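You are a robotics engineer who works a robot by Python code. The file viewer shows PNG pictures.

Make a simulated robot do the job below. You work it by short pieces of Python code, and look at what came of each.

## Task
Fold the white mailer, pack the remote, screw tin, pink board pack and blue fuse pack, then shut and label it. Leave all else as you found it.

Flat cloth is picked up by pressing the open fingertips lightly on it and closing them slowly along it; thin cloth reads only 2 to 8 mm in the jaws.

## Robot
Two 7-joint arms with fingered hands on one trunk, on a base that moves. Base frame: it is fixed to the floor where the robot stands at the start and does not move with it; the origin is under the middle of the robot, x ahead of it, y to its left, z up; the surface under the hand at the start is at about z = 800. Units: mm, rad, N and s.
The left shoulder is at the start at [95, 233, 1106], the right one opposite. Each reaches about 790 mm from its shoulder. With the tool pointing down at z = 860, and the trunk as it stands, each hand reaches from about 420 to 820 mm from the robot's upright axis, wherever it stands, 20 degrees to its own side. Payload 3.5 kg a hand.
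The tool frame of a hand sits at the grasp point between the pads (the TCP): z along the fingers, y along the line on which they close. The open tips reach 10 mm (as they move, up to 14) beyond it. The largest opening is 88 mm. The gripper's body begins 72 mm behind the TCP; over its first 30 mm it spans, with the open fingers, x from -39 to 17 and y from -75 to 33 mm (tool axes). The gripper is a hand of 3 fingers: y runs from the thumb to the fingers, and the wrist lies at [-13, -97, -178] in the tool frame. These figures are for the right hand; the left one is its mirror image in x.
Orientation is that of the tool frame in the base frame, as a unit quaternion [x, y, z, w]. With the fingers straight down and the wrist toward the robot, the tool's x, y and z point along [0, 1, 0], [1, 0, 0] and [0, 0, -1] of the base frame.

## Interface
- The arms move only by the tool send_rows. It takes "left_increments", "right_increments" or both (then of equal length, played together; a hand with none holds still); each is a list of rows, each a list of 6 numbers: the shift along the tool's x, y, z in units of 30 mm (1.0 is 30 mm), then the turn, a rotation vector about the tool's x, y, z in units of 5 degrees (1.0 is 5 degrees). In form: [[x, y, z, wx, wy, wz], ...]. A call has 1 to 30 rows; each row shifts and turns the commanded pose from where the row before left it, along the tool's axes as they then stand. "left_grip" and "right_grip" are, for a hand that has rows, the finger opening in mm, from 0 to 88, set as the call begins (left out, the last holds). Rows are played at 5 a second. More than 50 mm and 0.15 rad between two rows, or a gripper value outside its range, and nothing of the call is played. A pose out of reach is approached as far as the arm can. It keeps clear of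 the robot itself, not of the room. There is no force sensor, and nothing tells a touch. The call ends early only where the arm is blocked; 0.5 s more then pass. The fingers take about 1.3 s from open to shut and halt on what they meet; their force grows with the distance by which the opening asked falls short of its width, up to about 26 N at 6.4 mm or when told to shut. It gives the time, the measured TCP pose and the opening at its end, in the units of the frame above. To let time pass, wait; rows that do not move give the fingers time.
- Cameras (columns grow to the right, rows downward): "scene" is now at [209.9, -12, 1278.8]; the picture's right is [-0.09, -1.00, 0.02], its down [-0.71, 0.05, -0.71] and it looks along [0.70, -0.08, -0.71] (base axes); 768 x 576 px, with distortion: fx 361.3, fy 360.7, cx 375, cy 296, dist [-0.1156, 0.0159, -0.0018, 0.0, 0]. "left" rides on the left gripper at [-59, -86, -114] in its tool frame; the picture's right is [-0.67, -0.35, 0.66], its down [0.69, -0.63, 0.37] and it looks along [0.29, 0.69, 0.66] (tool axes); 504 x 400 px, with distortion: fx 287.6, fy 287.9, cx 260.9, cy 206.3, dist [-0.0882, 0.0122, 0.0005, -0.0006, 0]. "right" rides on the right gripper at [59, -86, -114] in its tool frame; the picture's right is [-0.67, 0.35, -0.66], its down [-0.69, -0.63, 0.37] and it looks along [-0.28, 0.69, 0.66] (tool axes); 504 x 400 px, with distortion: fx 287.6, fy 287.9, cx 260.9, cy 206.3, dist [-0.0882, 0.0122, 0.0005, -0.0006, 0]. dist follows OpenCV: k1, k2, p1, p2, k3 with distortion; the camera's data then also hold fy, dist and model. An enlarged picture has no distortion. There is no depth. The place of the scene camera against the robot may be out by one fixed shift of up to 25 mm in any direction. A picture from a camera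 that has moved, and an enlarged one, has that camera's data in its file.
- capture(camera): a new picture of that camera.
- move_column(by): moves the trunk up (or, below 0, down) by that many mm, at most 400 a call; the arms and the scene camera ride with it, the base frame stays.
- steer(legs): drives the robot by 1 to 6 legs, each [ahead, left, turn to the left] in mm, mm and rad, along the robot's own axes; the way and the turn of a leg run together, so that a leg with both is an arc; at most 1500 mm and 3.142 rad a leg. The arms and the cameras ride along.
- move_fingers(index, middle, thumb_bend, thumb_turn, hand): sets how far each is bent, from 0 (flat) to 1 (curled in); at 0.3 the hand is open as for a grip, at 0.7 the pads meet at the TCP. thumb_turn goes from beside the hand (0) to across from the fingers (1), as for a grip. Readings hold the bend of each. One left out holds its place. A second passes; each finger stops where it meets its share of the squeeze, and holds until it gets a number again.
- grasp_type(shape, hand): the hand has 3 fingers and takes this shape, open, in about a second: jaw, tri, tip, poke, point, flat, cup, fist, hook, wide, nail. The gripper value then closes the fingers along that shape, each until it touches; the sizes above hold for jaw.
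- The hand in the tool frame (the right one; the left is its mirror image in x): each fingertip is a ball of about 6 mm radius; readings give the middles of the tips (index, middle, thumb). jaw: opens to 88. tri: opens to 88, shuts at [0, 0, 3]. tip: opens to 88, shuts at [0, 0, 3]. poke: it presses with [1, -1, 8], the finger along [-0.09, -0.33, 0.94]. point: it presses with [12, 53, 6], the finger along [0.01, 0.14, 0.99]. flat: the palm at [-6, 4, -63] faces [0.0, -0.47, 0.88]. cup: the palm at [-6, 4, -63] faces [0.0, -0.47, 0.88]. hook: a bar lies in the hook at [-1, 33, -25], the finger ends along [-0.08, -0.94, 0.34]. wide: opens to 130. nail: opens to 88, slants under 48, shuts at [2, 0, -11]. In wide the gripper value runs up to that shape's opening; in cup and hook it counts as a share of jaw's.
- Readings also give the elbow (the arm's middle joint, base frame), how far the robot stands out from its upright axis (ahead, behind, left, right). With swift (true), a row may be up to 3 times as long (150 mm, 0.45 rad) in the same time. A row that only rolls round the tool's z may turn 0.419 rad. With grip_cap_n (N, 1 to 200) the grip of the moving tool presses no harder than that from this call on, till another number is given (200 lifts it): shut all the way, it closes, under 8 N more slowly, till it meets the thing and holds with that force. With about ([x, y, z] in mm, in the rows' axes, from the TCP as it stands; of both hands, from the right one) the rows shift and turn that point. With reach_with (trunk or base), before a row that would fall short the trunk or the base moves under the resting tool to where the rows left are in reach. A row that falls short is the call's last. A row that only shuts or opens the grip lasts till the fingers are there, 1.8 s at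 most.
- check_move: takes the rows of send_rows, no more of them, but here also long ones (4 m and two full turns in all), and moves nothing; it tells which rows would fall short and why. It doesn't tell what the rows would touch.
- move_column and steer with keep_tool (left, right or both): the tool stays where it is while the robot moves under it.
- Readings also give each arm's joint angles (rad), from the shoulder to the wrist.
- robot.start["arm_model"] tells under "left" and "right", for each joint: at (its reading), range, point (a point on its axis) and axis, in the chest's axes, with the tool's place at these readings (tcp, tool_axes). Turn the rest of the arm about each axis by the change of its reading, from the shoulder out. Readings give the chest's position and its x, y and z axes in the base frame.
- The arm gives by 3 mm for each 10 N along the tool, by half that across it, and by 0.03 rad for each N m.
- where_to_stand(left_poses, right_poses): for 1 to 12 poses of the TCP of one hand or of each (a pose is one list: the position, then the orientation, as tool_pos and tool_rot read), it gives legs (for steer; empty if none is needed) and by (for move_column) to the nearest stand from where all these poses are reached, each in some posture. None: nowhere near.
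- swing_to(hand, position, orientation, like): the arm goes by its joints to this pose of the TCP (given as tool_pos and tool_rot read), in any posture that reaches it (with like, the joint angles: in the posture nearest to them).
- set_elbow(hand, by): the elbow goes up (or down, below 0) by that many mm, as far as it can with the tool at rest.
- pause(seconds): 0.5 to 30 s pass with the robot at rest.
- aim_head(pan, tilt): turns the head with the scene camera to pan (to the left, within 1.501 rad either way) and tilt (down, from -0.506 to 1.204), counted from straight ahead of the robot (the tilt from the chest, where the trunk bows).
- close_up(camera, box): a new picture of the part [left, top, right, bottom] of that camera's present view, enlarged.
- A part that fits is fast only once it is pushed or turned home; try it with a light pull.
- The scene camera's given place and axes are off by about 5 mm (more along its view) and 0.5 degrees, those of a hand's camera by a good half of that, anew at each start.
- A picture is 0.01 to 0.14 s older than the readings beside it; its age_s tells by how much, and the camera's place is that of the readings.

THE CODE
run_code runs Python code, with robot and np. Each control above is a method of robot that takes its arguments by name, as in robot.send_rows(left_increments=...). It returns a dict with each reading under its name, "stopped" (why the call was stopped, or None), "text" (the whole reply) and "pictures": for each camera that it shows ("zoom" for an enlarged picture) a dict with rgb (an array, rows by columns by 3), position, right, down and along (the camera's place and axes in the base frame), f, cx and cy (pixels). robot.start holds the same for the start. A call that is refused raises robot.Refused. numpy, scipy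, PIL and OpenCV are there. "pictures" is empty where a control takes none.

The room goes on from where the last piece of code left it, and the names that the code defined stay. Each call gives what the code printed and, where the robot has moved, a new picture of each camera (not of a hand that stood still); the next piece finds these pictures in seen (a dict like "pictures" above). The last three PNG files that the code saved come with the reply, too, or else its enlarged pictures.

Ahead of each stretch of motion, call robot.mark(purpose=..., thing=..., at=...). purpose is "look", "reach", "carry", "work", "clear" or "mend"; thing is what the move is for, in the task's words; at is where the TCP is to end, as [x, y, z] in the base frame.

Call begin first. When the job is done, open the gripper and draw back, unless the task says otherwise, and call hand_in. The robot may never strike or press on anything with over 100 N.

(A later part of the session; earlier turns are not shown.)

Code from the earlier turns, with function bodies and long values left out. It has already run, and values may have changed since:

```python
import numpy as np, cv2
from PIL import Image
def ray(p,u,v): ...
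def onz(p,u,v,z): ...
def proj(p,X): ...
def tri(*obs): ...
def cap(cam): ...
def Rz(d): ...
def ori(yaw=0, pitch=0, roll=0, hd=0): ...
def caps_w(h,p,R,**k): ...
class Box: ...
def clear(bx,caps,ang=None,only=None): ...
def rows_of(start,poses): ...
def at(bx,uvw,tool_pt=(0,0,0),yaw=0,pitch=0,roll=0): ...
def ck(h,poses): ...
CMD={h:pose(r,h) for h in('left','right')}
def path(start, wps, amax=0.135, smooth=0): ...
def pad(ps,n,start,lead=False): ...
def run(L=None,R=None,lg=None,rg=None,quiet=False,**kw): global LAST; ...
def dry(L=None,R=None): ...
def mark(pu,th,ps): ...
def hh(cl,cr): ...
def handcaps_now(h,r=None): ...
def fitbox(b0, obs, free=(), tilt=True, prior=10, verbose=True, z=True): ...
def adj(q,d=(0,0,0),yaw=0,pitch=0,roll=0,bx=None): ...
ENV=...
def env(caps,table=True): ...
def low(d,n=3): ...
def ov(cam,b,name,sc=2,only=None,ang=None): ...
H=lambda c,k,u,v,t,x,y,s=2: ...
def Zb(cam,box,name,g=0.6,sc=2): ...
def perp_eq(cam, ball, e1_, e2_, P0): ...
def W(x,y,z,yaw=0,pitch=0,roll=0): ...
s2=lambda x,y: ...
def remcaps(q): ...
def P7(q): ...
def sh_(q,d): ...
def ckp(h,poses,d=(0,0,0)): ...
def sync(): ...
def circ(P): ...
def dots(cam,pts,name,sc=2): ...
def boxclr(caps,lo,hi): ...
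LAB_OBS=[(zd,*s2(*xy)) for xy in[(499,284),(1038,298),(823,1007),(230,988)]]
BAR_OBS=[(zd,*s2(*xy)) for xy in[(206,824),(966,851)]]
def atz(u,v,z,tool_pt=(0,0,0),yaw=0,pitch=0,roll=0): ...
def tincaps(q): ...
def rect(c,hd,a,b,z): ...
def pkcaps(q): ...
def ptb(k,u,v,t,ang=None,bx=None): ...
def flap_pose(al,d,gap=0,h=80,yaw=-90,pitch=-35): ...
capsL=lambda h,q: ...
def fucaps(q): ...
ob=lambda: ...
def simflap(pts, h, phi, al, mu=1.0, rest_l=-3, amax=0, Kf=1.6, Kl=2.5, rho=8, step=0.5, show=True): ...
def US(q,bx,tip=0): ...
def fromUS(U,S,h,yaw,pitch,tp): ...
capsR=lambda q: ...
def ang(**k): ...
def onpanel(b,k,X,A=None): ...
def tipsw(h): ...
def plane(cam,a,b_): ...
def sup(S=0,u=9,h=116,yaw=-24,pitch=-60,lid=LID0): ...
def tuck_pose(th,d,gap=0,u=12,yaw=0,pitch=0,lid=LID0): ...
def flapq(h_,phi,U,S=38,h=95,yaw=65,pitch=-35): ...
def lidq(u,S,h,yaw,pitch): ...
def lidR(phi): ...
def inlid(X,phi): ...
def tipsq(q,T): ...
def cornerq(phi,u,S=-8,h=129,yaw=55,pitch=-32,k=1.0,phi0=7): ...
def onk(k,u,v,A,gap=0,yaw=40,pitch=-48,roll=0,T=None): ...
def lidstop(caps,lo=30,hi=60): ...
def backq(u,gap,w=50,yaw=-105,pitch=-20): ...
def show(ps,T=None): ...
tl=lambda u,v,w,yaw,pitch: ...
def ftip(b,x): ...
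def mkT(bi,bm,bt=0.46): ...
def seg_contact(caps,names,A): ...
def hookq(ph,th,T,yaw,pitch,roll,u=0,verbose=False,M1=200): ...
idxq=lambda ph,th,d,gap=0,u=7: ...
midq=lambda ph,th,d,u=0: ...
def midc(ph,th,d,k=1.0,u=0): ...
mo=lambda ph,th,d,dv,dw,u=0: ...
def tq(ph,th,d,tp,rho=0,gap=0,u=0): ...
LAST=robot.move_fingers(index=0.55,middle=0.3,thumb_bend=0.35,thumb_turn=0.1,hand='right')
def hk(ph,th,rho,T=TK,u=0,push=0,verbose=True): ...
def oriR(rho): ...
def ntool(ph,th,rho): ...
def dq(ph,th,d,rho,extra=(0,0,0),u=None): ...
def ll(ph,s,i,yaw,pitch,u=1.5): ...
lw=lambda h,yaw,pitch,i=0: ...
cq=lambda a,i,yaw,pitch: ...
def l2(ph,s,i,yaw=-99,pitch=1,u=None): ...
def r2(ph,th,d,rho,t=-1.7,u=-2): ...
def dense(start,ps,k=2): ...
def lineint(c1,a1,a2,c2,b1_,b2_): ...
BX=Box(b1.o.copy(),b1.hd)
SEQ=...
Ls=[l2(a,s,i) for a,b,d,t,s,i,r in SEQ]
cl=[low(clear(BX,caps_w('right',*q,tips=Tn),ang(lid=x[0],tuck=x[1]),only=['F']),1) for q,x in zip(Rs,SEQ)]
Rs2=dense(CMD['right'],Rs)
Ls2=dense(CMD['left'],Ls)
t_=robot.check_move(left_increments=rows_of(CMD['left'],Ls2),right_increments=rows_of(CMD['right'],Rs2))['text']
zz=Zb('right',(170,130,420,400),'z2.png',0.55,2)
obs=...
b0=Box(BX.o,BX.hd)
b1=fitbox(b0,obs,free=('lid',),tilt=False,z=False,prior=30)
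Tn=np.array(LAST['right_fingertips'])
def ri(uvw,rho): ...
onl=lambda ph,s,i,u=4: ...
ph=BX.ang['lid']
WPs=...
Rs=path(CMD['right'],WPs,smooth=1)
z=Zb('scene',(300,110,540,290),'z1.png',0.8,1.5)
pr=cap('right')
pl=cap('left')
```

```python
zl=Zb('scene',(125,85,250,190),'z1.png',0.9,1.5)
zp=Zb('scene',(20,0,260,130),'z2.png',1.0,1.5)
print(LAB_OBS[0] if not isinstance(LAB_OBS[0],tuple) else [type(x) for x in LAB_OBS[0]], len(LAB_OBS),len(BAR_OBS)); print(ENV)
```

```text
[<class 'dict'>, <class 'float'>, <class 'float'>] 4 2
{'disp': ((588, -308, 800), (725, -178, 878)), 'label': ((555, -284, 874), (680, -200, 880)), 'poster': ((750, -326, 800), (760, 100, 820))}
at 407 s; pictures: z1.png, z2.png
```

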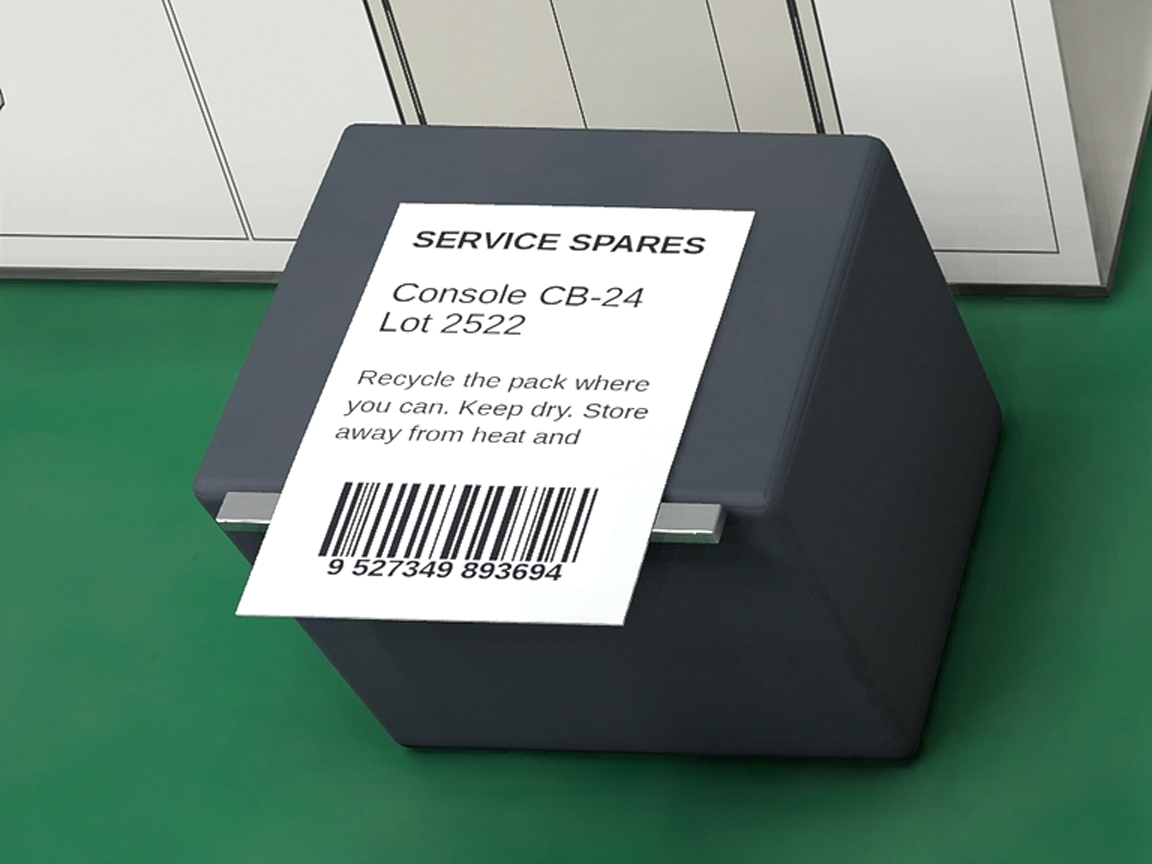

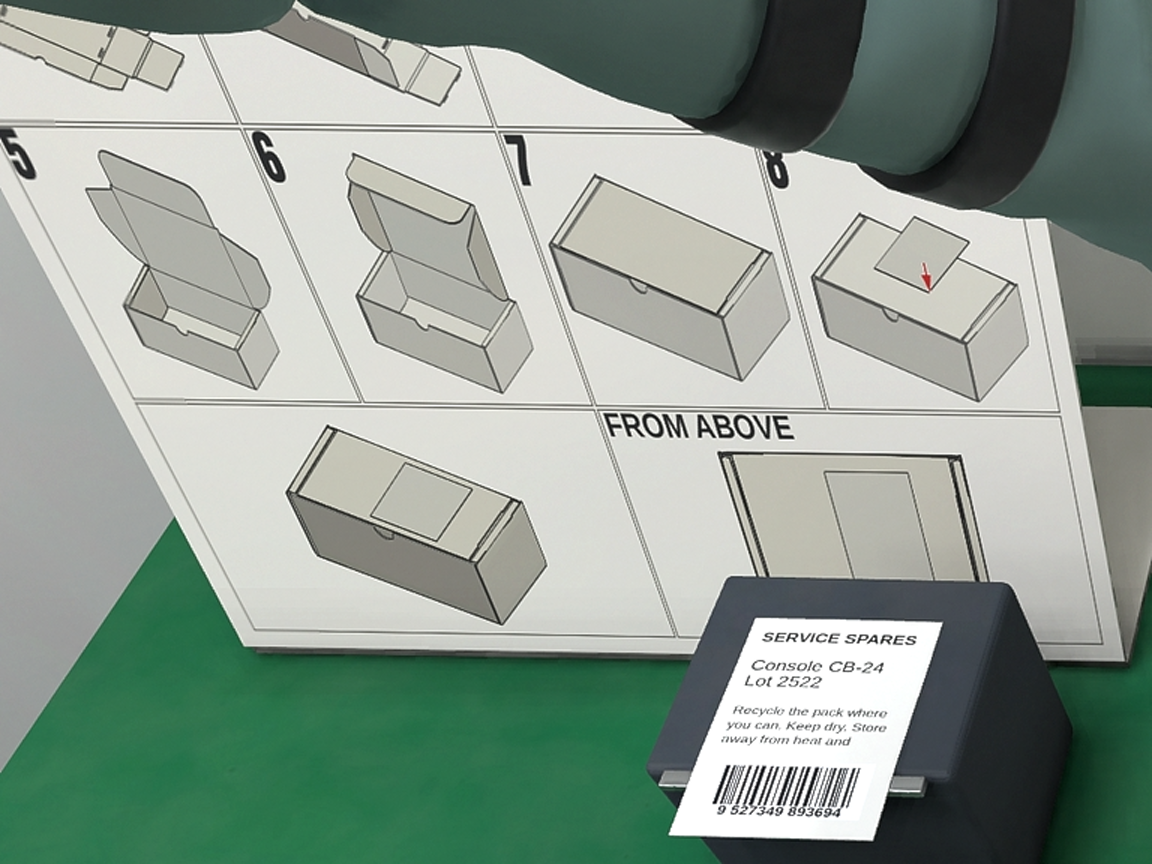

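```python
zq=Zb('scene',(150,55,255,110),'z1.png',1.0,1.5)
# poster plane from two of its vertical lines and two horizontal lines (zp, 1.5x)
S=lambda x,y,s=1.5:((x+.5)/s-.5,(y+.5)/s-.5)
def pl_n(c,a,b): return np.cross(ray(c,*S(*a))[1],ray(c,*S(*b))[1])
up=np.cross(pl_n(zp,(135,402),(254,630)),pl_n(zp,(1025,222),(1103,643))); up/=np.linalg.norm(up); up*=np.sign(up[2])
rt=np.cross(pl_n(zp,(135,402),(1059,413)),pl_n(zp,(254,630),(1103,643))); rt/=np.linalg.norm(rt); rt*=-np.sign(rt[1])
print(up,rt,up@rt)
rt=np.array([rt[0],rt[1],0]); rt/=np.linalg.norm(rt); up=up-(up@rt)*rt; up/=np.linalg.norm(up)
P0=onz(zp,*S(1126,657),804); nn=np.cross(rt,up); print(P0)
def onp(c,x,y,s=1.5):
    o,d=ray(c,*S(x,y,s)); X=o+d*((P0-o)@nn)/(d@nn); return np.array([(X-P0)@rt,(X-P0)@up])
def rect(c,x0,x1,y0,y1,k=5):
    xs,ys=np.meshgrid(np.arange(x0,x1,1/k),np.arange(y1,y0,-1/k)); X=P0+xs[...,None]*rt+ys[...,None]*up; uv=proj(c,X.reshape(-1,3)).reshape(xs.shape+(2,)).astype(np.float32)
    return cv2.remap(c['rgb'],uv[...,0],uv[...,1],cv2.INTER_CUBIC)
Image.fromarray(rect(zq,-170,-10,20,120,7)).save('z2.png')
Image.fromarray(rect(zp,-380,0,0,230,3)).save('z3.png')
for i,(nm,px) in enumerate(zip(['TL','TR','BR','BL'],[(400,204),(755,211),(624,625),(236,614)])): print(nm,tri(LAB_OBS[i],(zl,)+S(*px)))
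for i,px in enumerate([(217,520),(717,532)]): print('bar',tri(BAR_OBS[i],(zl,)+S(*px)))
```

```text
[ 0.5 -0.   0.9] [-0. -1.  0.] 2.4318402650822667e-05
[ 748.9 -322.2  804. ]
TL (array([ 678.1, -206.4,  879.3]), [0.1, 0.1])
TR (array([ 674.7, -282.7,  879.6]), [0.0, 0.0])
BR (array([ 560.3, -278.1,  879.1]), [0.1, 0.1])
BL (array([ 563.7, -202.1,  879.4]), [0.0, 0.0])
bar (array([ 588.7, -191.4,  878.9]), [0.1, 0.1])
bar (array([ 582.1, -292.8,  881.2]), [0.2, 0.2])
at 407 s; pictures: z1.png, z2.png, z3.png
```

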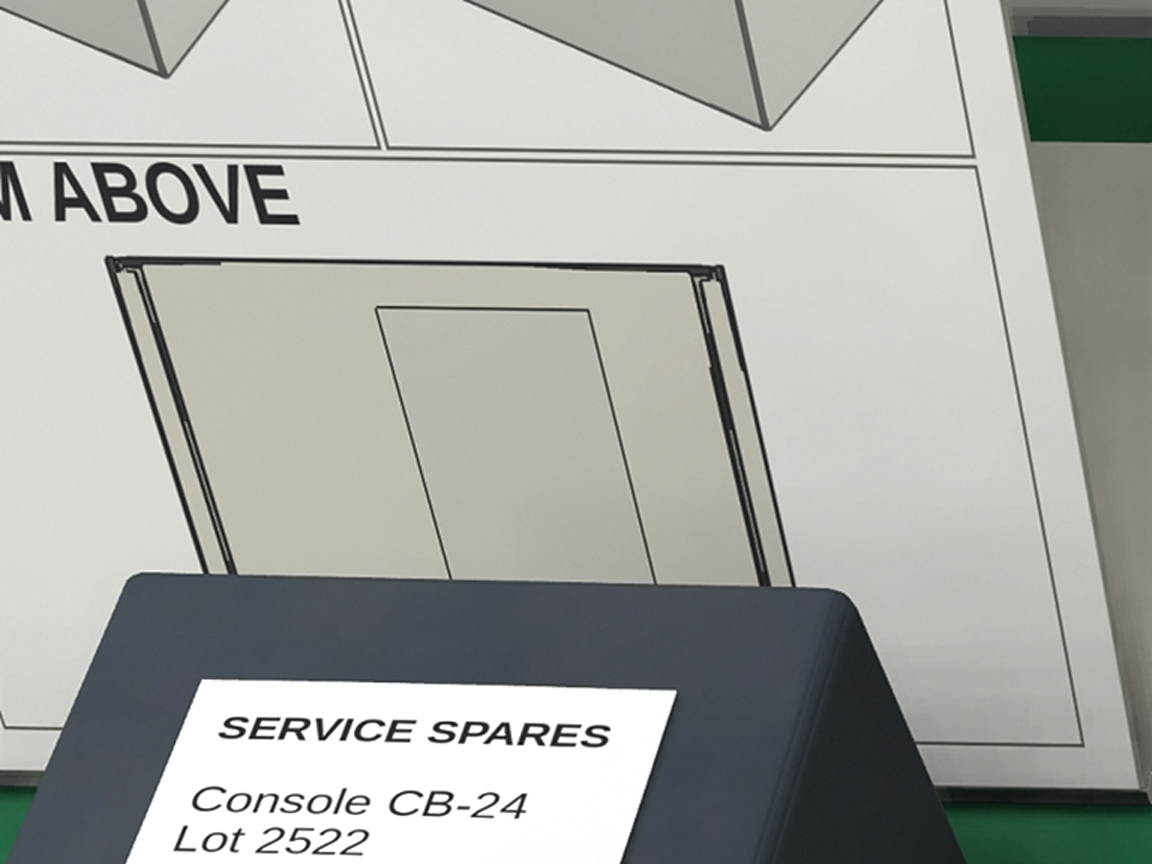

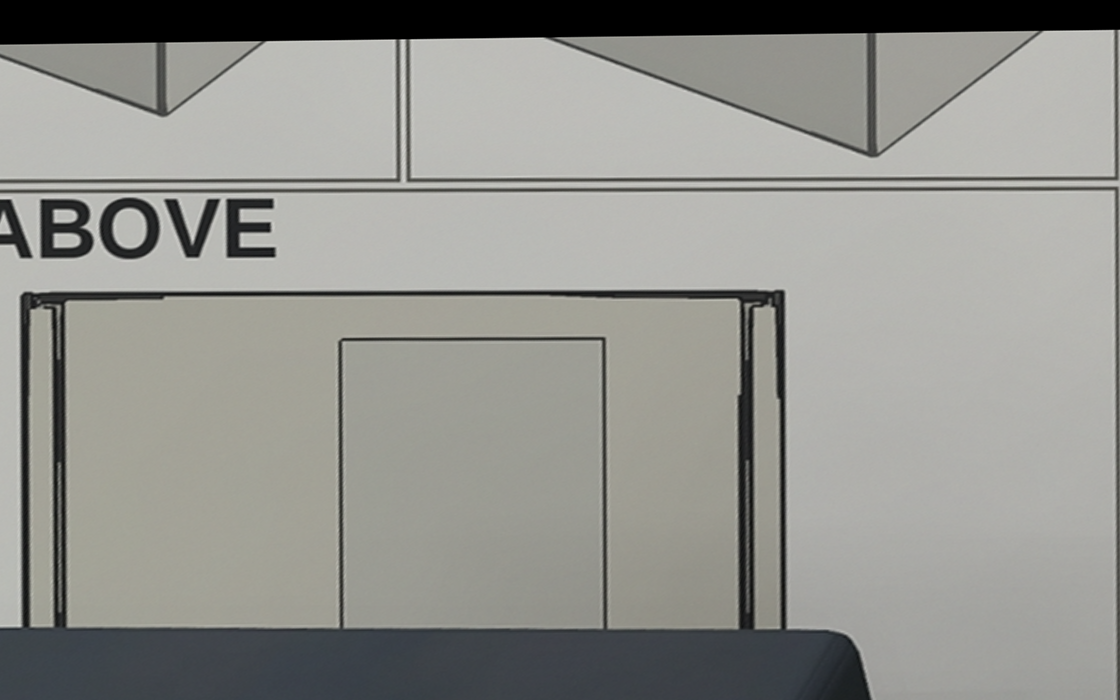

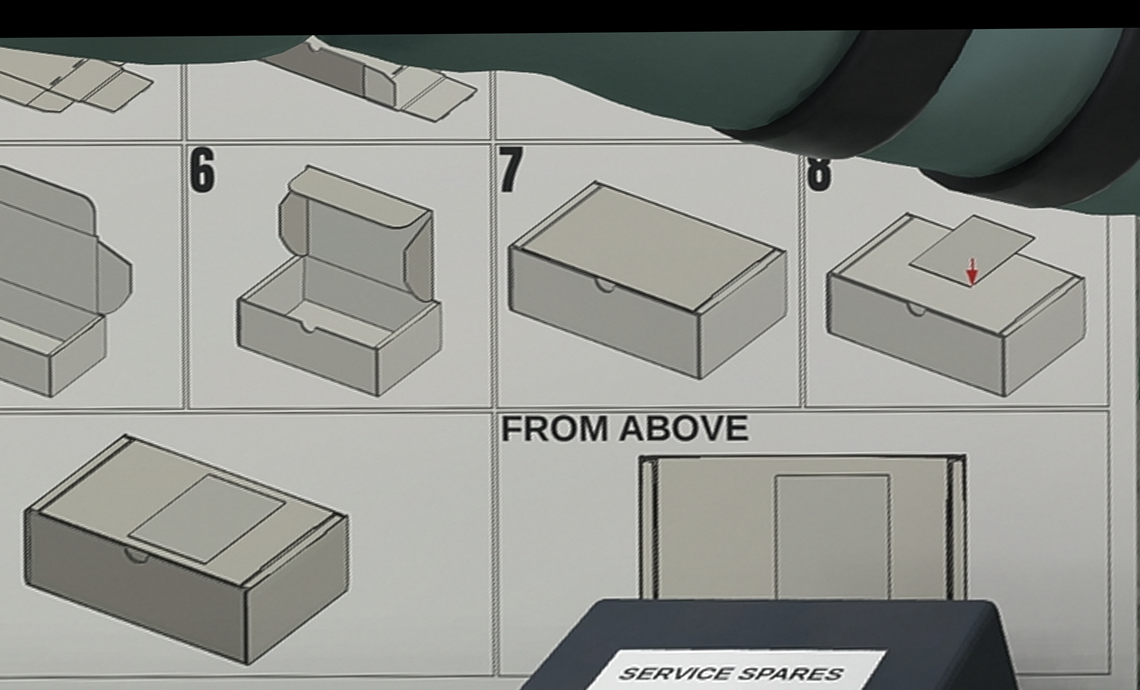

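```python
obs=[H(z,'F',-105,-138,1.5,168,543,1.5),H(z,'oL',-108,-70.5,0,186,672,1.5),H(z,'oR',108,-70.5,0,874,640,1.5),H(z,'B',-105,138,1.5,162,166,1.5),H(z,'B',105,138,1.5,852,135,1.5),H(pr,'oL',-108,-70.5,0,233,412),H(pr,'B',105,138,1.5,858,738)]
b1=fitbox(BX,obs,tilt=False,z=False)
BX=Box(np.array([531.0,-592.0,802.]),2.6); BX.ang=dict(b1.ang); BX.ang['lid']=91; BX.ang['tuck']=90
LC=np.array([[678.1,-206.4,879.3],[674.7,-282.7,879.6],[560.3,-278.1,879.1],[563.7,-202.1,879.4]])-[1.5,0,1.0]
LH=-2.25; lx=Rz(LH)[:,0]; ly=Rz(LH)[:,1]; LN=(LC[2]+LC[3])/2
TP=np.array([0,0,3.])
def pickq(yaw,pitch,dep=10,dz=0,back=0,roll=0):
    R_=ori(yaw,pitch,roll,LH); return (LN+lx*dep+[0,0,dz]-R_@TP-Rz(LH+yaw)[:,0]*back,R_)
def placeq(yaw,pitch,h=25,v=-47): return at(BX,(20,v,71+h),TP,yaw,pitch)
for yaw in (0,-12,-22,-32):
    for pitch in (-70,):
        qk=pickq(yaw,pitch); qp=placeq(yaw,pitch-7)
        way=path(CMD['left'],[(W(540,-500,950,-85,-10),40),(W(515,-330,950,-50,-45),40),(pickq(yaw,pitch,back=45,dz=12),30),(qk,15),(sh_(qk,(-60,0,50)),30),(sh_(qp,(-20,100,50)),45),(qp,40)],amax=0.3)
        c=caps_w('left',*qk,opening=26); c2=caps_w('left',*qp,opening=0)
        print(yaw,pitch,len(way),low(env(c),3),low(env(c2),1),low(clear(BX,c2),2)); print('   ',ck('left',way[:30]))
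```

```text
o [ 531.8 -592.5  802. ] rel [0.5 0.5 0. ] hd 2.4 tilt [0. 0. 0.] {'oL': 90.0, 'tL': 90.0, 'iL': 90.0, 'F': 91.0, 'B': 91.0, 'eBR': 87.4, 'eFR': 87.0, 'lid': 90.0, 'dR': 90.0, 'oR': 90.0, 'eFL': 90.0, 'eBL': 90.0, 'tR': 90.0, 'iR': 90.0, 'dL': 90.0, 'tuck': 91.0}
res [3.1 0.2 1.6 4.5 2.4 3.2 3.1]
0 -70 30 [('label', 7.1, 'thumb'), ('table', 10.3, 'cam'), ('disp', 12.6, 'midtip')] [('table', 43.4, 'cam')] [('F', 2.1, 'thumb'), ('lid', 6.0, 'thumb')]
    every row is in reach
-12 -70 30 [('label', 7.1, 'thumb'), ('disp', 12.0, 'midtip'), ('table', 12.3, 'cam')] [('table', 56.1, 'cam')] [('F', 2.1, 'thumb'), ('lid', 5.9, 'thumb')]
    every row is in reach
-22 -70 31 [('label', 7.1, 'thumb'), ('disp', 11.7, 'midtip'), ('table', 14.3, 'cam')] [('table', 55.6, 'wrist')] [('F', 2.1, 'thumb'), ('lid', 5.6, 'thumb')]
    every row is in reach
-32 -70 31 [('label', 7.1, 'thumb'), ('disp', 11.5, 'midtip'), ('table', 12.0, 'wrist')] [('table', 46.1, 'wrist')] [('F', 2.2, 'thumb'), ('lid', 5.3, 'thumb')]
    every row is in reach
at 407 s; pictures: scene
```

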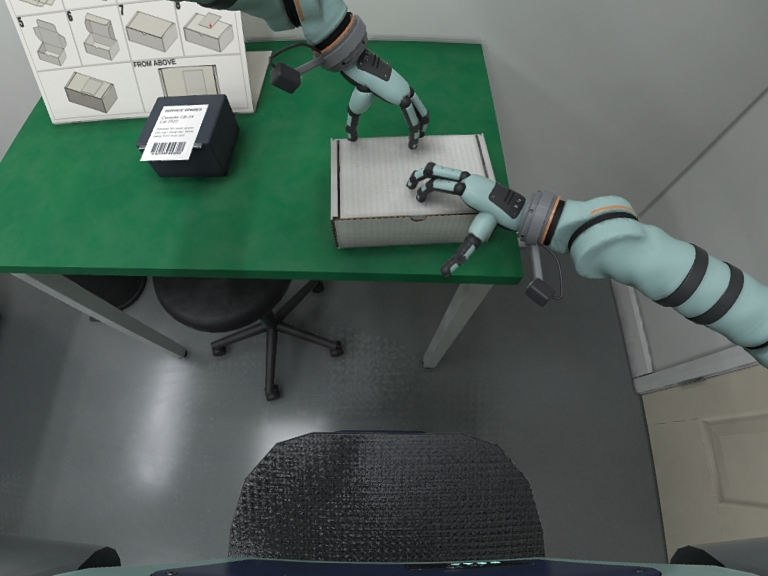

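```python
PK=-68
qpre=pickq(0,PK,back=32,dz=2)
Lp=path(CMD['left'],[(adj(CMD['left'],(-12,-6,36)),22),(W(545,-450,950,-72,-18),45),(W(515,-330,935,-32,-48),45),(W(520,-262,895,-6,-64),35),(qpre,20)],amax=0.14,smooth=2)
qRh=at(BX,(22,38,150),(0,0,3),82,0)
Rp=path(CMD['right'],[(adj(CMD['right'],(4,0,34)),14),(at(BX,(40,-20,140),(0,0,3),68,-24),18),(qRh,16)],amax=0.1,smooth=2)
n=max(len(Lp),len(Rp)); Lq=pad(Lp,n,CMD['left']); Rq=pad(Rp,n,CMD['right'])
for i,(a,b) in enumerate(zip(Lq,Rq)):
    cl=caps_w('left',*a,opening=50); tt=np.array([87,-25,-54.])+(np.array([0,-34,2.])-[87,-25,-54])*min(i/12,1)
    cr=caps_w('right',*b,tips=[[4,32,3],[-9,32,3],tt]); cr2=caps_w('right',*b,opening=56)
    print(i,np.round(a[0]),low(env(cl),1),low(clear(BX,cl),1),'| R',low(clear(BX,cr),1),low(clear(BX,cr2),1),hh(cl,cr)[0])
dry(Lp,Rp)
qp=placeq(6,-86); print(ck('left',Lp[1::2]+[qpre]+path(qpre,[(sh_(qpre,(-20,0,50)),60),(sh_(qp,(-20,100,50)),60),(qp,60),(sh_(qp,(-45,0,0)),60)],amax=0.3)))
```

```text
0 [ 571. -543.  908.] [('table', 94.2, 'idxtip')] [('lid', 23.0, 'midtip')] | R [('lid', 12.5, 'midtip')] [('F', -2.7, 'thumbtip')] 60.8
1 [ 567. -531.  922.] [('table', 109.3, 'thumbtip')] [('tL', 37.6, 'thumbtip')] | R [('lid', 25.1, 'midtip')] [('F', -4.1, 'thumbtip')] 62.6
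2 [ 562. -513.  932.] [('table', 117.1, 'thumbtip')] [('tL', 44.1, 'thumbtip')] | R [('lid', 37.1, 'midtip')] [('F', -6.5, 'thumbtip')] 68.2
3 [ 556. -492.  939.] [('table', 121.4, 'thumbtip')] [('tL', 52.2, 'thumbtip')] | R [('lid', 48.4, 'midtip')] [('F', 9.2, 'thumbtip')] 79.5
4 [ 550. -470.  944.] [('table', 124.2, 'thumbtip')] [('tL', 64.6, 'thumbtip')] | R [('lid', 59.0, 'midtip')] [('lid', 24.6, 'thumbtip')] 95.5
5 [ 545. -449.  947.] [('table', 124.9, 'thumbtip')] [('tL', 70.5, 'idxtip')] | R [('lid', 68.3, 'midtip')] [('lid', 37.8, 'thumbtip')] 112.8
6 [ 540. -430.  947.] [('disp', 117.8, 'thumb')] [('tL', 76.3, 'idxtip')] | R [('lid', 74.3, 'midtip')] [('lid', 48.1, 'thumbtip')] 129.9
7 [ 535. -411.  945.] [('disp', 107.7, 'thumb')] [('tL', 84.6, 'idxtip')] | R [('lid', 76.4, 'midtip')] [('lid', 54.8, 'thumbtip')] 145.3
8 [ 531. -393.  943.] [('label', 97.9, 'thumb')] [('tL', 96.0, 'idxtip')] | R [('lid', 76.0, 'midtip')] [('lid', 59.4, 'thumbtip')] 160.3
9 [ 526. -374.  941.] [('label', 86.3, 'thumb')] [('oL', 110.2, 'idxtip')] | R [('lid', 75.1, 'midtip')] [('lid', 63.5, 'thumbtip')] 175.7
10 [ 522. -356.  938.] [('label', 76.1, 'thumbtip')] [('oL', 125.9, 'idxtip')] | R [('lid', 74.1, 'midtip')] [('lid', 67.7, 'thumbtip')] 190.4
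11 [ 518. -338.  934.] [('label', 66.1, 'thumbtip')] [('oL', 142.1, 'idxtip')] | R [('lid', 73.1, 'midtip')] [('lid', 70.3, 'midtip')] 206.0
12 [ 517. -320.  927.] [('label', 56.0, 'thumbtip')] [('oL', 157.7, 'idxtip')] | R [('lid', 73.1, 'midtip')] [('lid', 70.3, 'midtip')] 226.9
13 [ 517. -303.  919.] [('label', 46.9, 'thumbtip')] [('oL', 172.9, 'idxtip')] | R [('lid', 73.1, 'midtip')] [('lid', 70.3, 'midtip')] 247.6
14 [ 519. -286.  909.] [('label', 41.4, 'thumbtip')] [('oL', 177.8, 'cam')] | R [('lid', 73.1, 'midtip')] [('lid', 70.3, 'midtip')] 268.0
15 [ 522. -269.  899.] [('label', 37.0, 'thumbtip')] [('oL', 174.1, 'cam')] | R [('lid', 73.1, 'midtip')] [('lid', 70.3, 'midtip')] 287.6
16 [ 528. -254.  890.] [('label', 30.2, 'midtip')] [('oL', 172.9, 'cam')] | R [('lid', 73.1, 'midtip')] [('lid', 70.3, 'midtip')] 305.4
17 [ 536. -239.  881.] [('label', 21.4, 'midtip')] [('oL', 174.3, 'cam')] | R [('lid', 73.1, 'midtip')] [('lid', 70.3, 'midtip')] 321.5
18 rows; ['every row is in reach']
left hand would fall short: row 19 (row 19: the arm would meet the robot's body; short by 58.0 mm and 0.035 rad; another posture of the arm reaches the last pose; with reach_with the robot looks for a place from which the rows are
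at 407 s; pictures: scene
```

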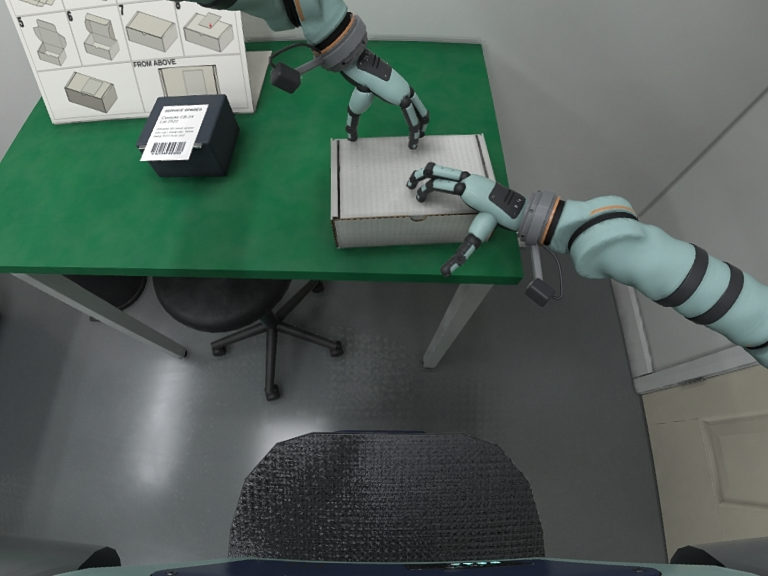

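```python
def full(yaw,pp,extra=0,back=45):
    qpre=pickq(yaw,PK,back=32,dz=2); qp=placeq(yaw+extra,pp)
    a=path(CMD['left'],[(adj(CMD['left'],(-12,-6,36)),60),(W(545,-450,950,-72,-18),90),(W(515,-330,935,-40,-48),90),(W(522,-258,895,yaw-6,-64),90),(qpre,60)],amax=0.3)
    b=path(qpre,[(sh_(qpre,(0,0,50)),60),(sh_(qp,(-10,100,45)),60),(qp,60),(sh_(qp,-Rz(yaw)[:,0]*back),60),(sh_(qp,(-30,120,40)),70)],amax=0.3)
    return len(a),len(b),ck('left',a+b)[:120]
for yaw in (0,-10,-18,-26):
    for pp,ex in ((-78,0),(-86,4)): print(yaw,pp,full(yaw,pp,ex))
```

```text
0 -78 (8, 14, "left hand would fall short: row 17 (row 17: the arm would meet the robot's body; short by 28.0 mm and 0.017 rad; another")
0 -86 (8, 14, "left hand would fall short: row 17, 22 (row 17: the arm would meet the robot's body; short by 44.0 mm and 0.035 rad; the")
-10 -78 (8, 14, 'every row is in reach')
-10 -86 (8, 14, "left hand would fall short: row 22 (row 22: the arm would meet the robot's body; short by 8.0 mm and 0.0 rad; another po")
-18 -78 (7, 14, "left hand would fall short: row 14 (row 14: the arm would meet the robot's body; short by 28.0 mm and 0.017 rad; another")
-18 -86 (7, 14, "left hand would fall short: row 14 (row 14: the arm would meet the robot's body; short by 26.0 mm and 0.017 rad; another")
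-26 -78 (7, 14, "left hand would fall short: row 15 (row 15: the arm would meet the robot's body; short by 9.0 mm and 0.0 rad; another po")
-26 -86 (7, 14, "left hand would fall short: row 16 (row 16: the arm would meet the robot's body; short by 55.0 mm and 0.035 rad; another")
at 407 s; pictures: scene
```

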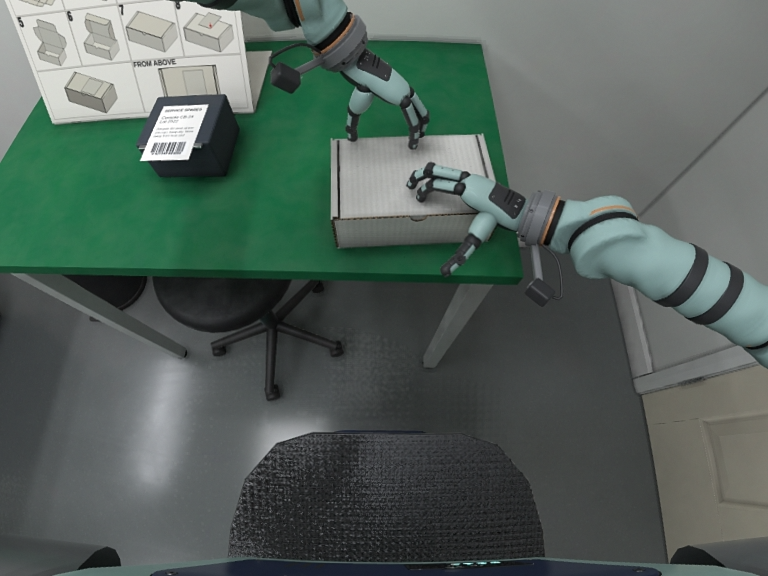

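```python
def full2(yaw,pp,d,extra=0,back=45,fw=0):
    qpre=pickq(yaw,PK,back=32,dz=2); qp=placeq(yaw+extra,pp)
    a=path(CMD['left'],[(adj(CMD['left'],(-12,-6,36)),60),(W(545,-450,950,-72,-18),90),(sh_(W(515,-330,935,-40,-48),d),90),(sh_(W(522,-258,895,yaw-6,-64),d),90),(sh_(qpre,d),60)],amax=0.3)
    b=path(sh_(qpre,d),[(sh_(q,d),s) for q,s in [(sh_(qpre,(0,0,50)),60),(sh_(qp,(-10+fw,100,45)),60),(qp,60),(sh_(qp,-Rz(yaw)[:,0]*back),60),(sh_(qp,(-30,120,40)),70)]],amax=0.3)
    return len(a),len(b),ck('left',a+b)[:90]
for d in ((0,0,0),(50,0,0),(50,-50,0),(80,0,0),(0,-80,0)):
    for yaw,pp,ex in ((0,-78,0),(0,-86,4),(-12,-78,0),(-12,-86,4)): print(d,yaw,pp,full2(yaw,pp,np.array(d,float),ex,fw=40))
```

```text
(0, 0, 0) 0 -78 (8, 14, "left hand would fall short: row 17 (row 17: the arm would meet the robot's body; short by ")
(0, 0, 0) 0 -86 (8, 14, "left hand would fall short: row 16, 22 (row 16: the arm would meet the robot's body; short")
(0, 0, 0) -12 -78 (8, 14, 'every row is in reach')
(0, 0, 0) -12 -86 (8, 14, "left hand would fall short: row 17 (row 17: the arm would meet the robot's body; short by ")
(50, 0, 0) 0 -78 (8, 14, "left hand would fall short: row 17, 22 (row 17: the arm would meet the robot's body; short")
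(50, 0, 0) 0 -86 (8, 14, "left hand would fall short: row 17, 22 (row 17: the arm would meet the robot's body; short")
(50, 0, 0) -12 -78 (8, 14, "left hand would fall short: row 22 (row 22: the arm would meet the robot's body; short by ")
(50, 0, 0) -12 -86 (8, 14, "left hand would fall short: row 17, 22 (row 17: the arm would meet the robot's body; short")
(50, -50, 0) 0 -78 (8, 14, 'every row is in reach')
(50, -50, 0) 0 -86 (8, 14, "left hand would fall short: row 17 (row 17: the arm would meet the robot's body; short by ")
(50, -50, 0) -12 -78 (8, 14, 'every row is in reach')
(50, -50, 0) -12 -86 (8, 14, 'every row is in reach')
(80, 0, 0) 0 -78 (8, 14, "left hand would fall short: row 17, 22 (row 17: the arm would meet the robot's body; short")
(80, 0, 0) 0 -86 (8, 14, "left hand would fall short: row 17, 22 (row 17: the arm would meet the robot's body; short")
(80, 0, 0) -12 -78 (8, 14, "left hand would fall short: row 22 (row 22: the arm would meet the robot's body; short by ")
(80, 0, 0) -12 -86 (8, 14, "left hand would fall short: row 17, 22 (row 17: the arm would meet the robot's body; short")
(0, -80, 0) 0 -78 (8, 14, 'every row is in reach')
(0, -80, 0) 0 -86 (8, 14, 'every row is in reach')
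(0, -80, 0) -12 -78 (8, 14, 'every row is in reach')
(0, -80, 0) -12 -86 (8, 14, 'every row is in reach')
at 407 s; pictures: scene
```

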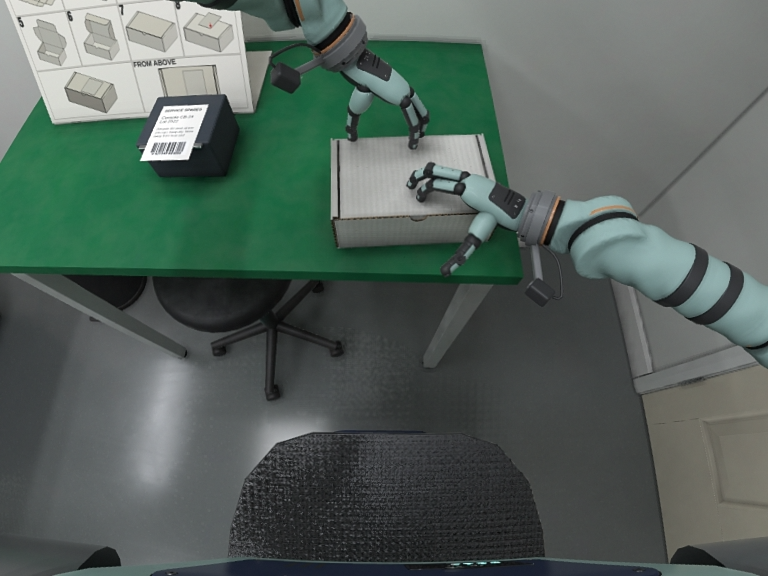

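```python
YK=-10
qpre=pickq(YK,PK,back=30,dz=2)
Lp=path(CMD['left'],[(adj(CMD['left'],(-12,-6,36)),22),(W(545,-450,950,-74,-18),45),(W(515,-328,935,-38,-48),45),(W(521,-256,895,-15,-64),35),(qpre,20)],amax=0.14,smooth=2)
print(len(Lp),min(low(env(caps_w('left',*a,opening=50)),1)[0][1] for a in Lp))
t_=robot.check_move(left_increments=rows_of(CMD['left'],Lp),right_increments=rows_of(CMD['right'],pad(Rp,len(Lp),CMD['right'])))['text']; assert 'every row is in reach' in t_, t_
mark('reach','label',qpre)
run(Lp,Rp,lg=30,rg=56)
print(LAST['left_elbow'],LAST['left_joint angles'],LAST['left_tool_pos'])
z=Zb('scene',(300,110,540,290),'z1.png',0.8,1.5)
zl=Zb('scene',(110,90,270,220),'z2.png',0.9,1.5)
pl=Zb('left',(100,60,420,330),'z3.png',0.7,2); pr=cap('right')
```

```text
17 21.4
left uvw [-359.6   23.6   78.6] err [-1.8 -0.1 -0.8] rot(deg) [ 0.3 -0.  -0.1] open 30.3 [0.57, 0.56, 0.56, 1.0] tips [[-5.3, 21.5, 3.0], [8.8, 20.7, 4.2], [-0.3, -20.3, 1.8]]
right uvw [ 21.1  39.2 152.2] err [-0.9  1.2 -0.8] rot(deg) [-0.1  0.2 -0.1] open 55.5 [0.45, 0.44, 0.44, 0.99] tips [[4.6, 33.6, 3.1], [-8.7, 33.6, 3.0], [0.5, -34.2, 3.1]]
t 411.6 stopped None chest [39.5, -545.3, 1092.6]
[58.8, -150.9, 827.0] [0.003, 0.534, 0.098, 1.977, -0.227, 0.12, 0.735] [538.3, -231.7, 880.6]
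at 412 s; pictures: scene, right, left, z1.png, z2.png, z3.png
```

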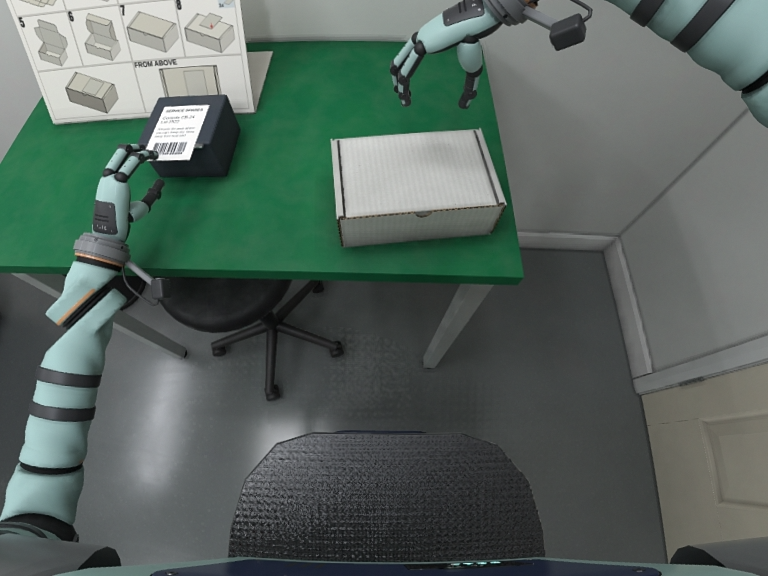

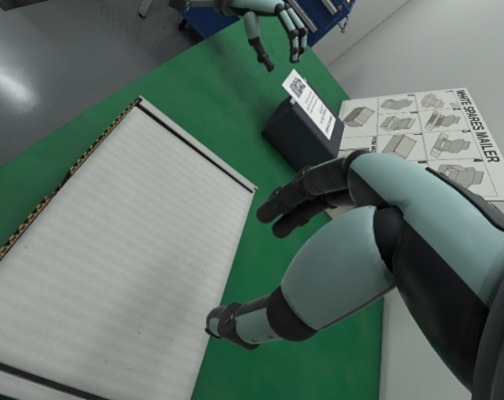

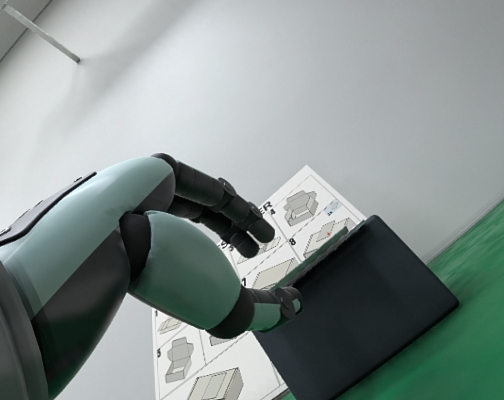

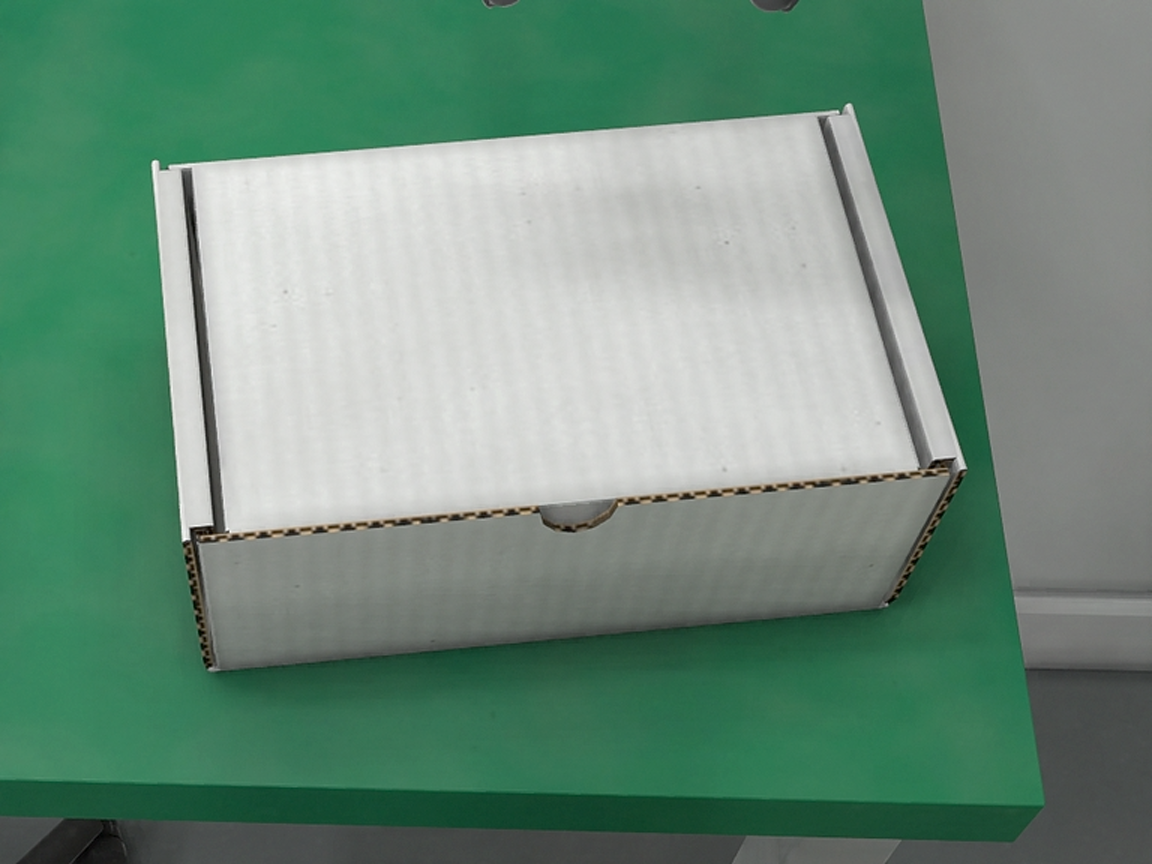

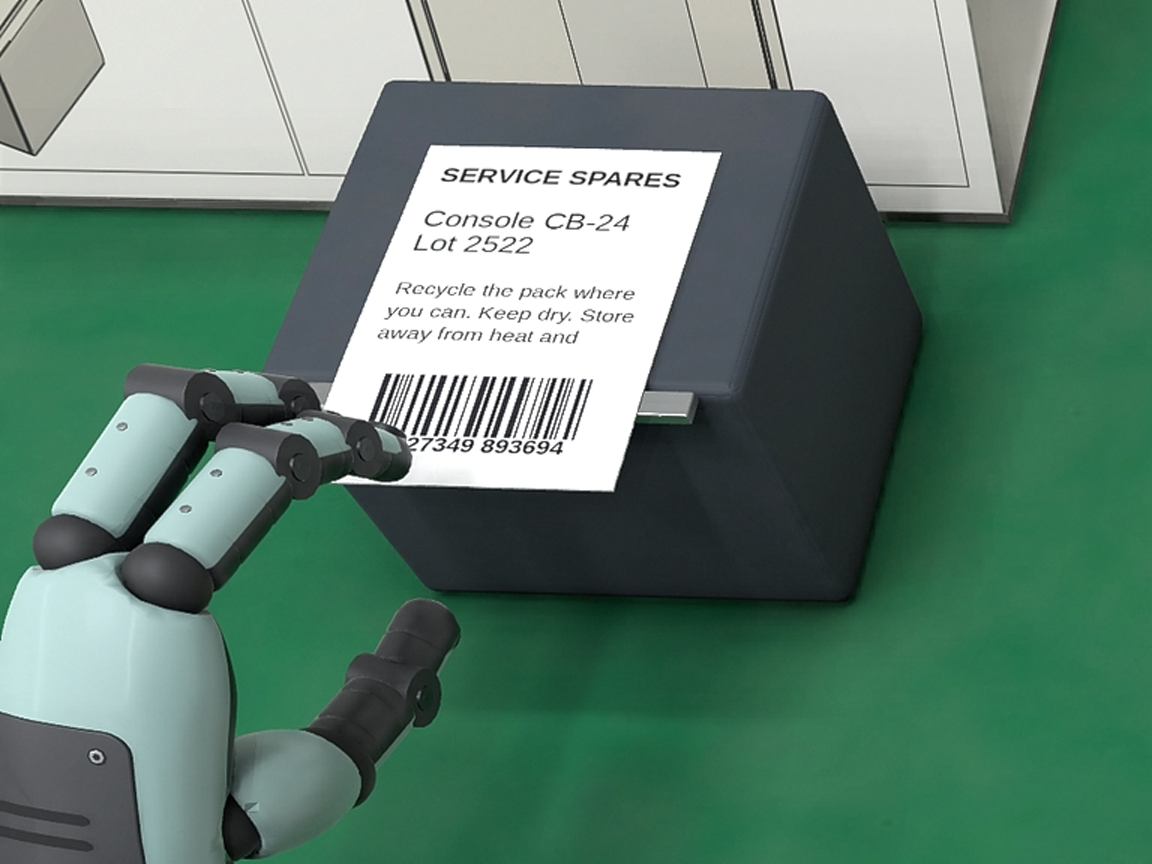

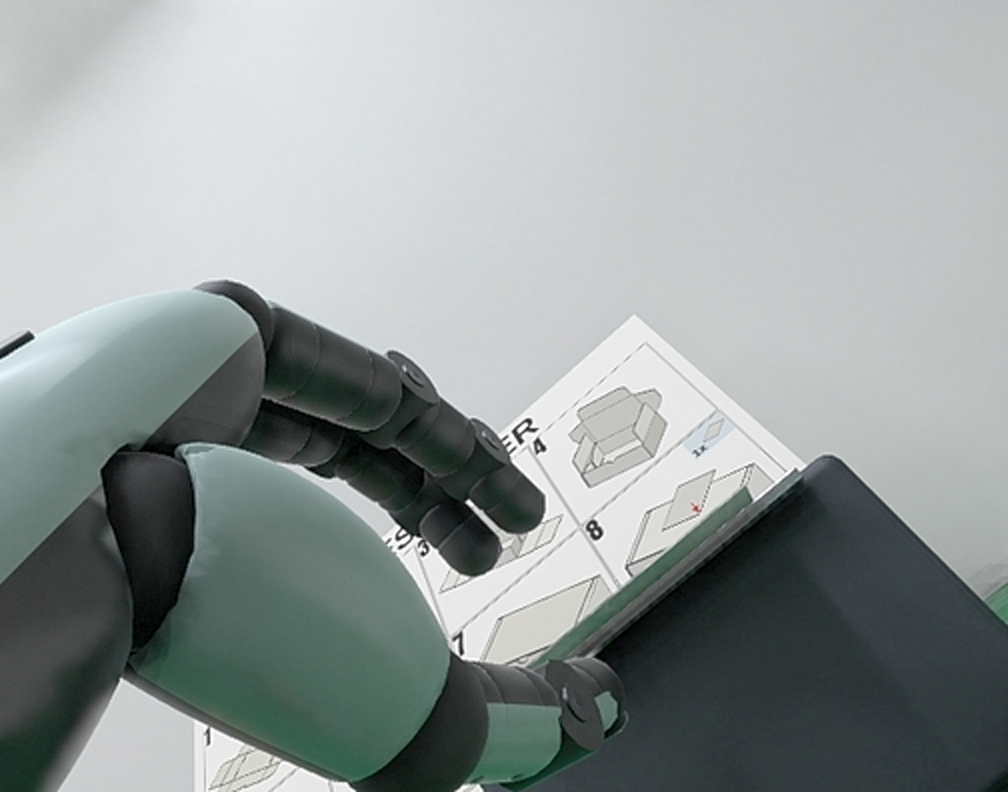

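```python
X,res=tri((zl,)+S(615,491),(pl,)+S(746,484,2)); print('BR',X,res)
print('bar R',tri((zl,)+S(693,410),(pl,)+S(797,467,2)))
print('tips',tipsw('left'))
print('scene check of tips',proj(zl,tipsw('left'))*1.5, proj(pl,tipsw('left'))*2)
obs=[H(z,'F',-105,-138,1.5,198,539,1.5),H(z,'F',105,-138,1.5,948,470,1.5),H(z,'oL',-108,-70.5,0,210,669,1.5),H(z,'oR',108,-70.5,0,886,607,1.5),H(z,'B',-105,138,1.5,166,166,1.5),H(z,'B',105,138,1.5,842,110,1.5),
     H(pr,'F',-105,-138,1.5,139,98,1),H(pr,'B',-105,138,1.5,256,189,1)]
b1=fitbox(BX,obs,tilt=False,z=False); b2=fitbox(BX,obs[:6],tilt=False,z=False); b3=fitbox(BX,obs,tilt=False,z=True)
```

```text
BR [ 563.1 -277.4  875.6] [1.2, 1.2]
bar R (array([ 588.6, -291.2,  875.7]), [1.2, 1.2])
tips [[ 547.7 -239.2  899.5]
 [ 551.5 -225.6  898.3]
 [ 532.5 -230.7  861.1]]
scene check of tips [[384.7 465.9]
 [331.9 457.6]
 [429.5 637.2]] [[515.1 502.2]
 [475.8 549.9]
 [577.7 684.7]]
o [ 537.9 -592.9  802. ] rel [1.2 6.8 0. ] hd 6.1 tilt [0. 0. 0.] {'oL': 90.0, 'tL': 90.0, 'iL': 90.0, 'F': 91.0, 'B': 91.0, 'eBR': 87.4, 'eFR': 87.0, 'lid': 91.0, 'dR': 90.0, 'oR': 90.0, 'eFL': 90.0, 'eBL': 90.0, 'tR': 90.0, 'iR': 90.0, 'dL': 90.0, 'tuck': 90.0}
res [1.1 1.5 1.8 0.9 2.1 4.  6.3 4. ]
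o [ 538.7 -593.6  802. ] rel [1.9 7.7 0. ] hd 5.6 tilt [0. 0. 0.] {'oL': 90.0, 'tL': 90.0, 'iL': 90.0, 'F': 91.0, 'B': 91.0, 'eBR': 87.4, 'eFR': 87.0, 'lid': 91.0, 'dR': 90.0, 'oR': 90.0, 'eFL': 90.0, 'eBL': 90.0, 'tR': 90.0, 'iR': 90.0, 'dL': 90.0, 'tuck': 90.0}
res [1.6 1.3 0.9 1.1 2.  2.7]
o [ 534.5 -592.9  807. ] rel [1.1 3.4 5. ] hd 5.8 tilt [0. 0. 0.] {'oL': 90.0, 'tL': 90.0, 'iL': 90.0, 'F': 91.0, 'B': 91.0, 'eBR': 87.4, 'eFR': 87.0, 'lid': 91.0, 'dR': 90.0, 'oR': 90.0, 'eFL': 90.0, 'eBL': 90.0, 'tR': 90.0, 'iR': 90.0, 'dL': 90.0, 'tuck': 90.0}
res [0.3 0.8 2.4 2.8 0.2 1.1 0.9 0.5]
at 412 s; pictures: none, as the robot has not moved
```

```python
BX=Box(np.array([536.5,-593.2,802.]),5.7); BX.ang=dict(b1.ang)
LN=np.array([562.2,-239.8,876.3])
qk=pickq(YK,PK,dep=10.5); qk=sh_(qk,(0,-1.2,0.6))
c=caps_w('left',*qk,opening=30); print(low(env(c),3),tipsq(qk,np.array(LAST['left_fingertips'])))
mark('reach','label',qk)
run(path(CMD['left'],[(sh_(qk,(-6,1,0.5)),14),(qk,6)]),None,lg=22,quiet=True)
run([qk],None,lg=0,grip_cap_n=12)
zl=Zb('scene',(110,90,270,220),'z2.png',0.9,1.5)
pl=Zb('left',(100,60,420,330),'z3.png',0.7,2); print(tipsw('left'))
```

```text
[('label', 7.7, 'idxtip'), ('disp', 10.0, 'midtip'), ('table', 13.9, 'cam')] [[ 579.4 -245.9  895.6]
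 [ 583.2 -232.3  894.4]
 [ 564.1 -237.5  857.3]]
left uvw [-350.3   67.3   73.9] err [-0.6 -1.2 -0.9] rot(deg) [ 0.3 -0.1 -0.1] open 0.0 [0.7, 0.71, 0.7, 1.0] tips [[-4.6, 2.5, 4.3], [10.1, 3.6, 2.3], [-0.1, -5.7, 2.8]]
right uvw [ 21.7  32.7 152. ] err [-0.6  1.3 -1. ] rot(deg) [-0.1  0.2 -0.1] open 55.5 [0.45, 0.44, 0.44, 0.99] tips [[4.6, 33.6, 3.1], [-8.7, 33.6, 3.0], [0.5, -34.2, 3.1]]
t 414.1 stopped None chest [39.7, -545.5, 1092.6]
[[ 572.5 -243.4  876.6]
 [ 574.2 -228.8  878.4]
 [ 569.2 -238.1  869.6]]
at 414 s; pictures: scene, left, z2.png, z3.png
```

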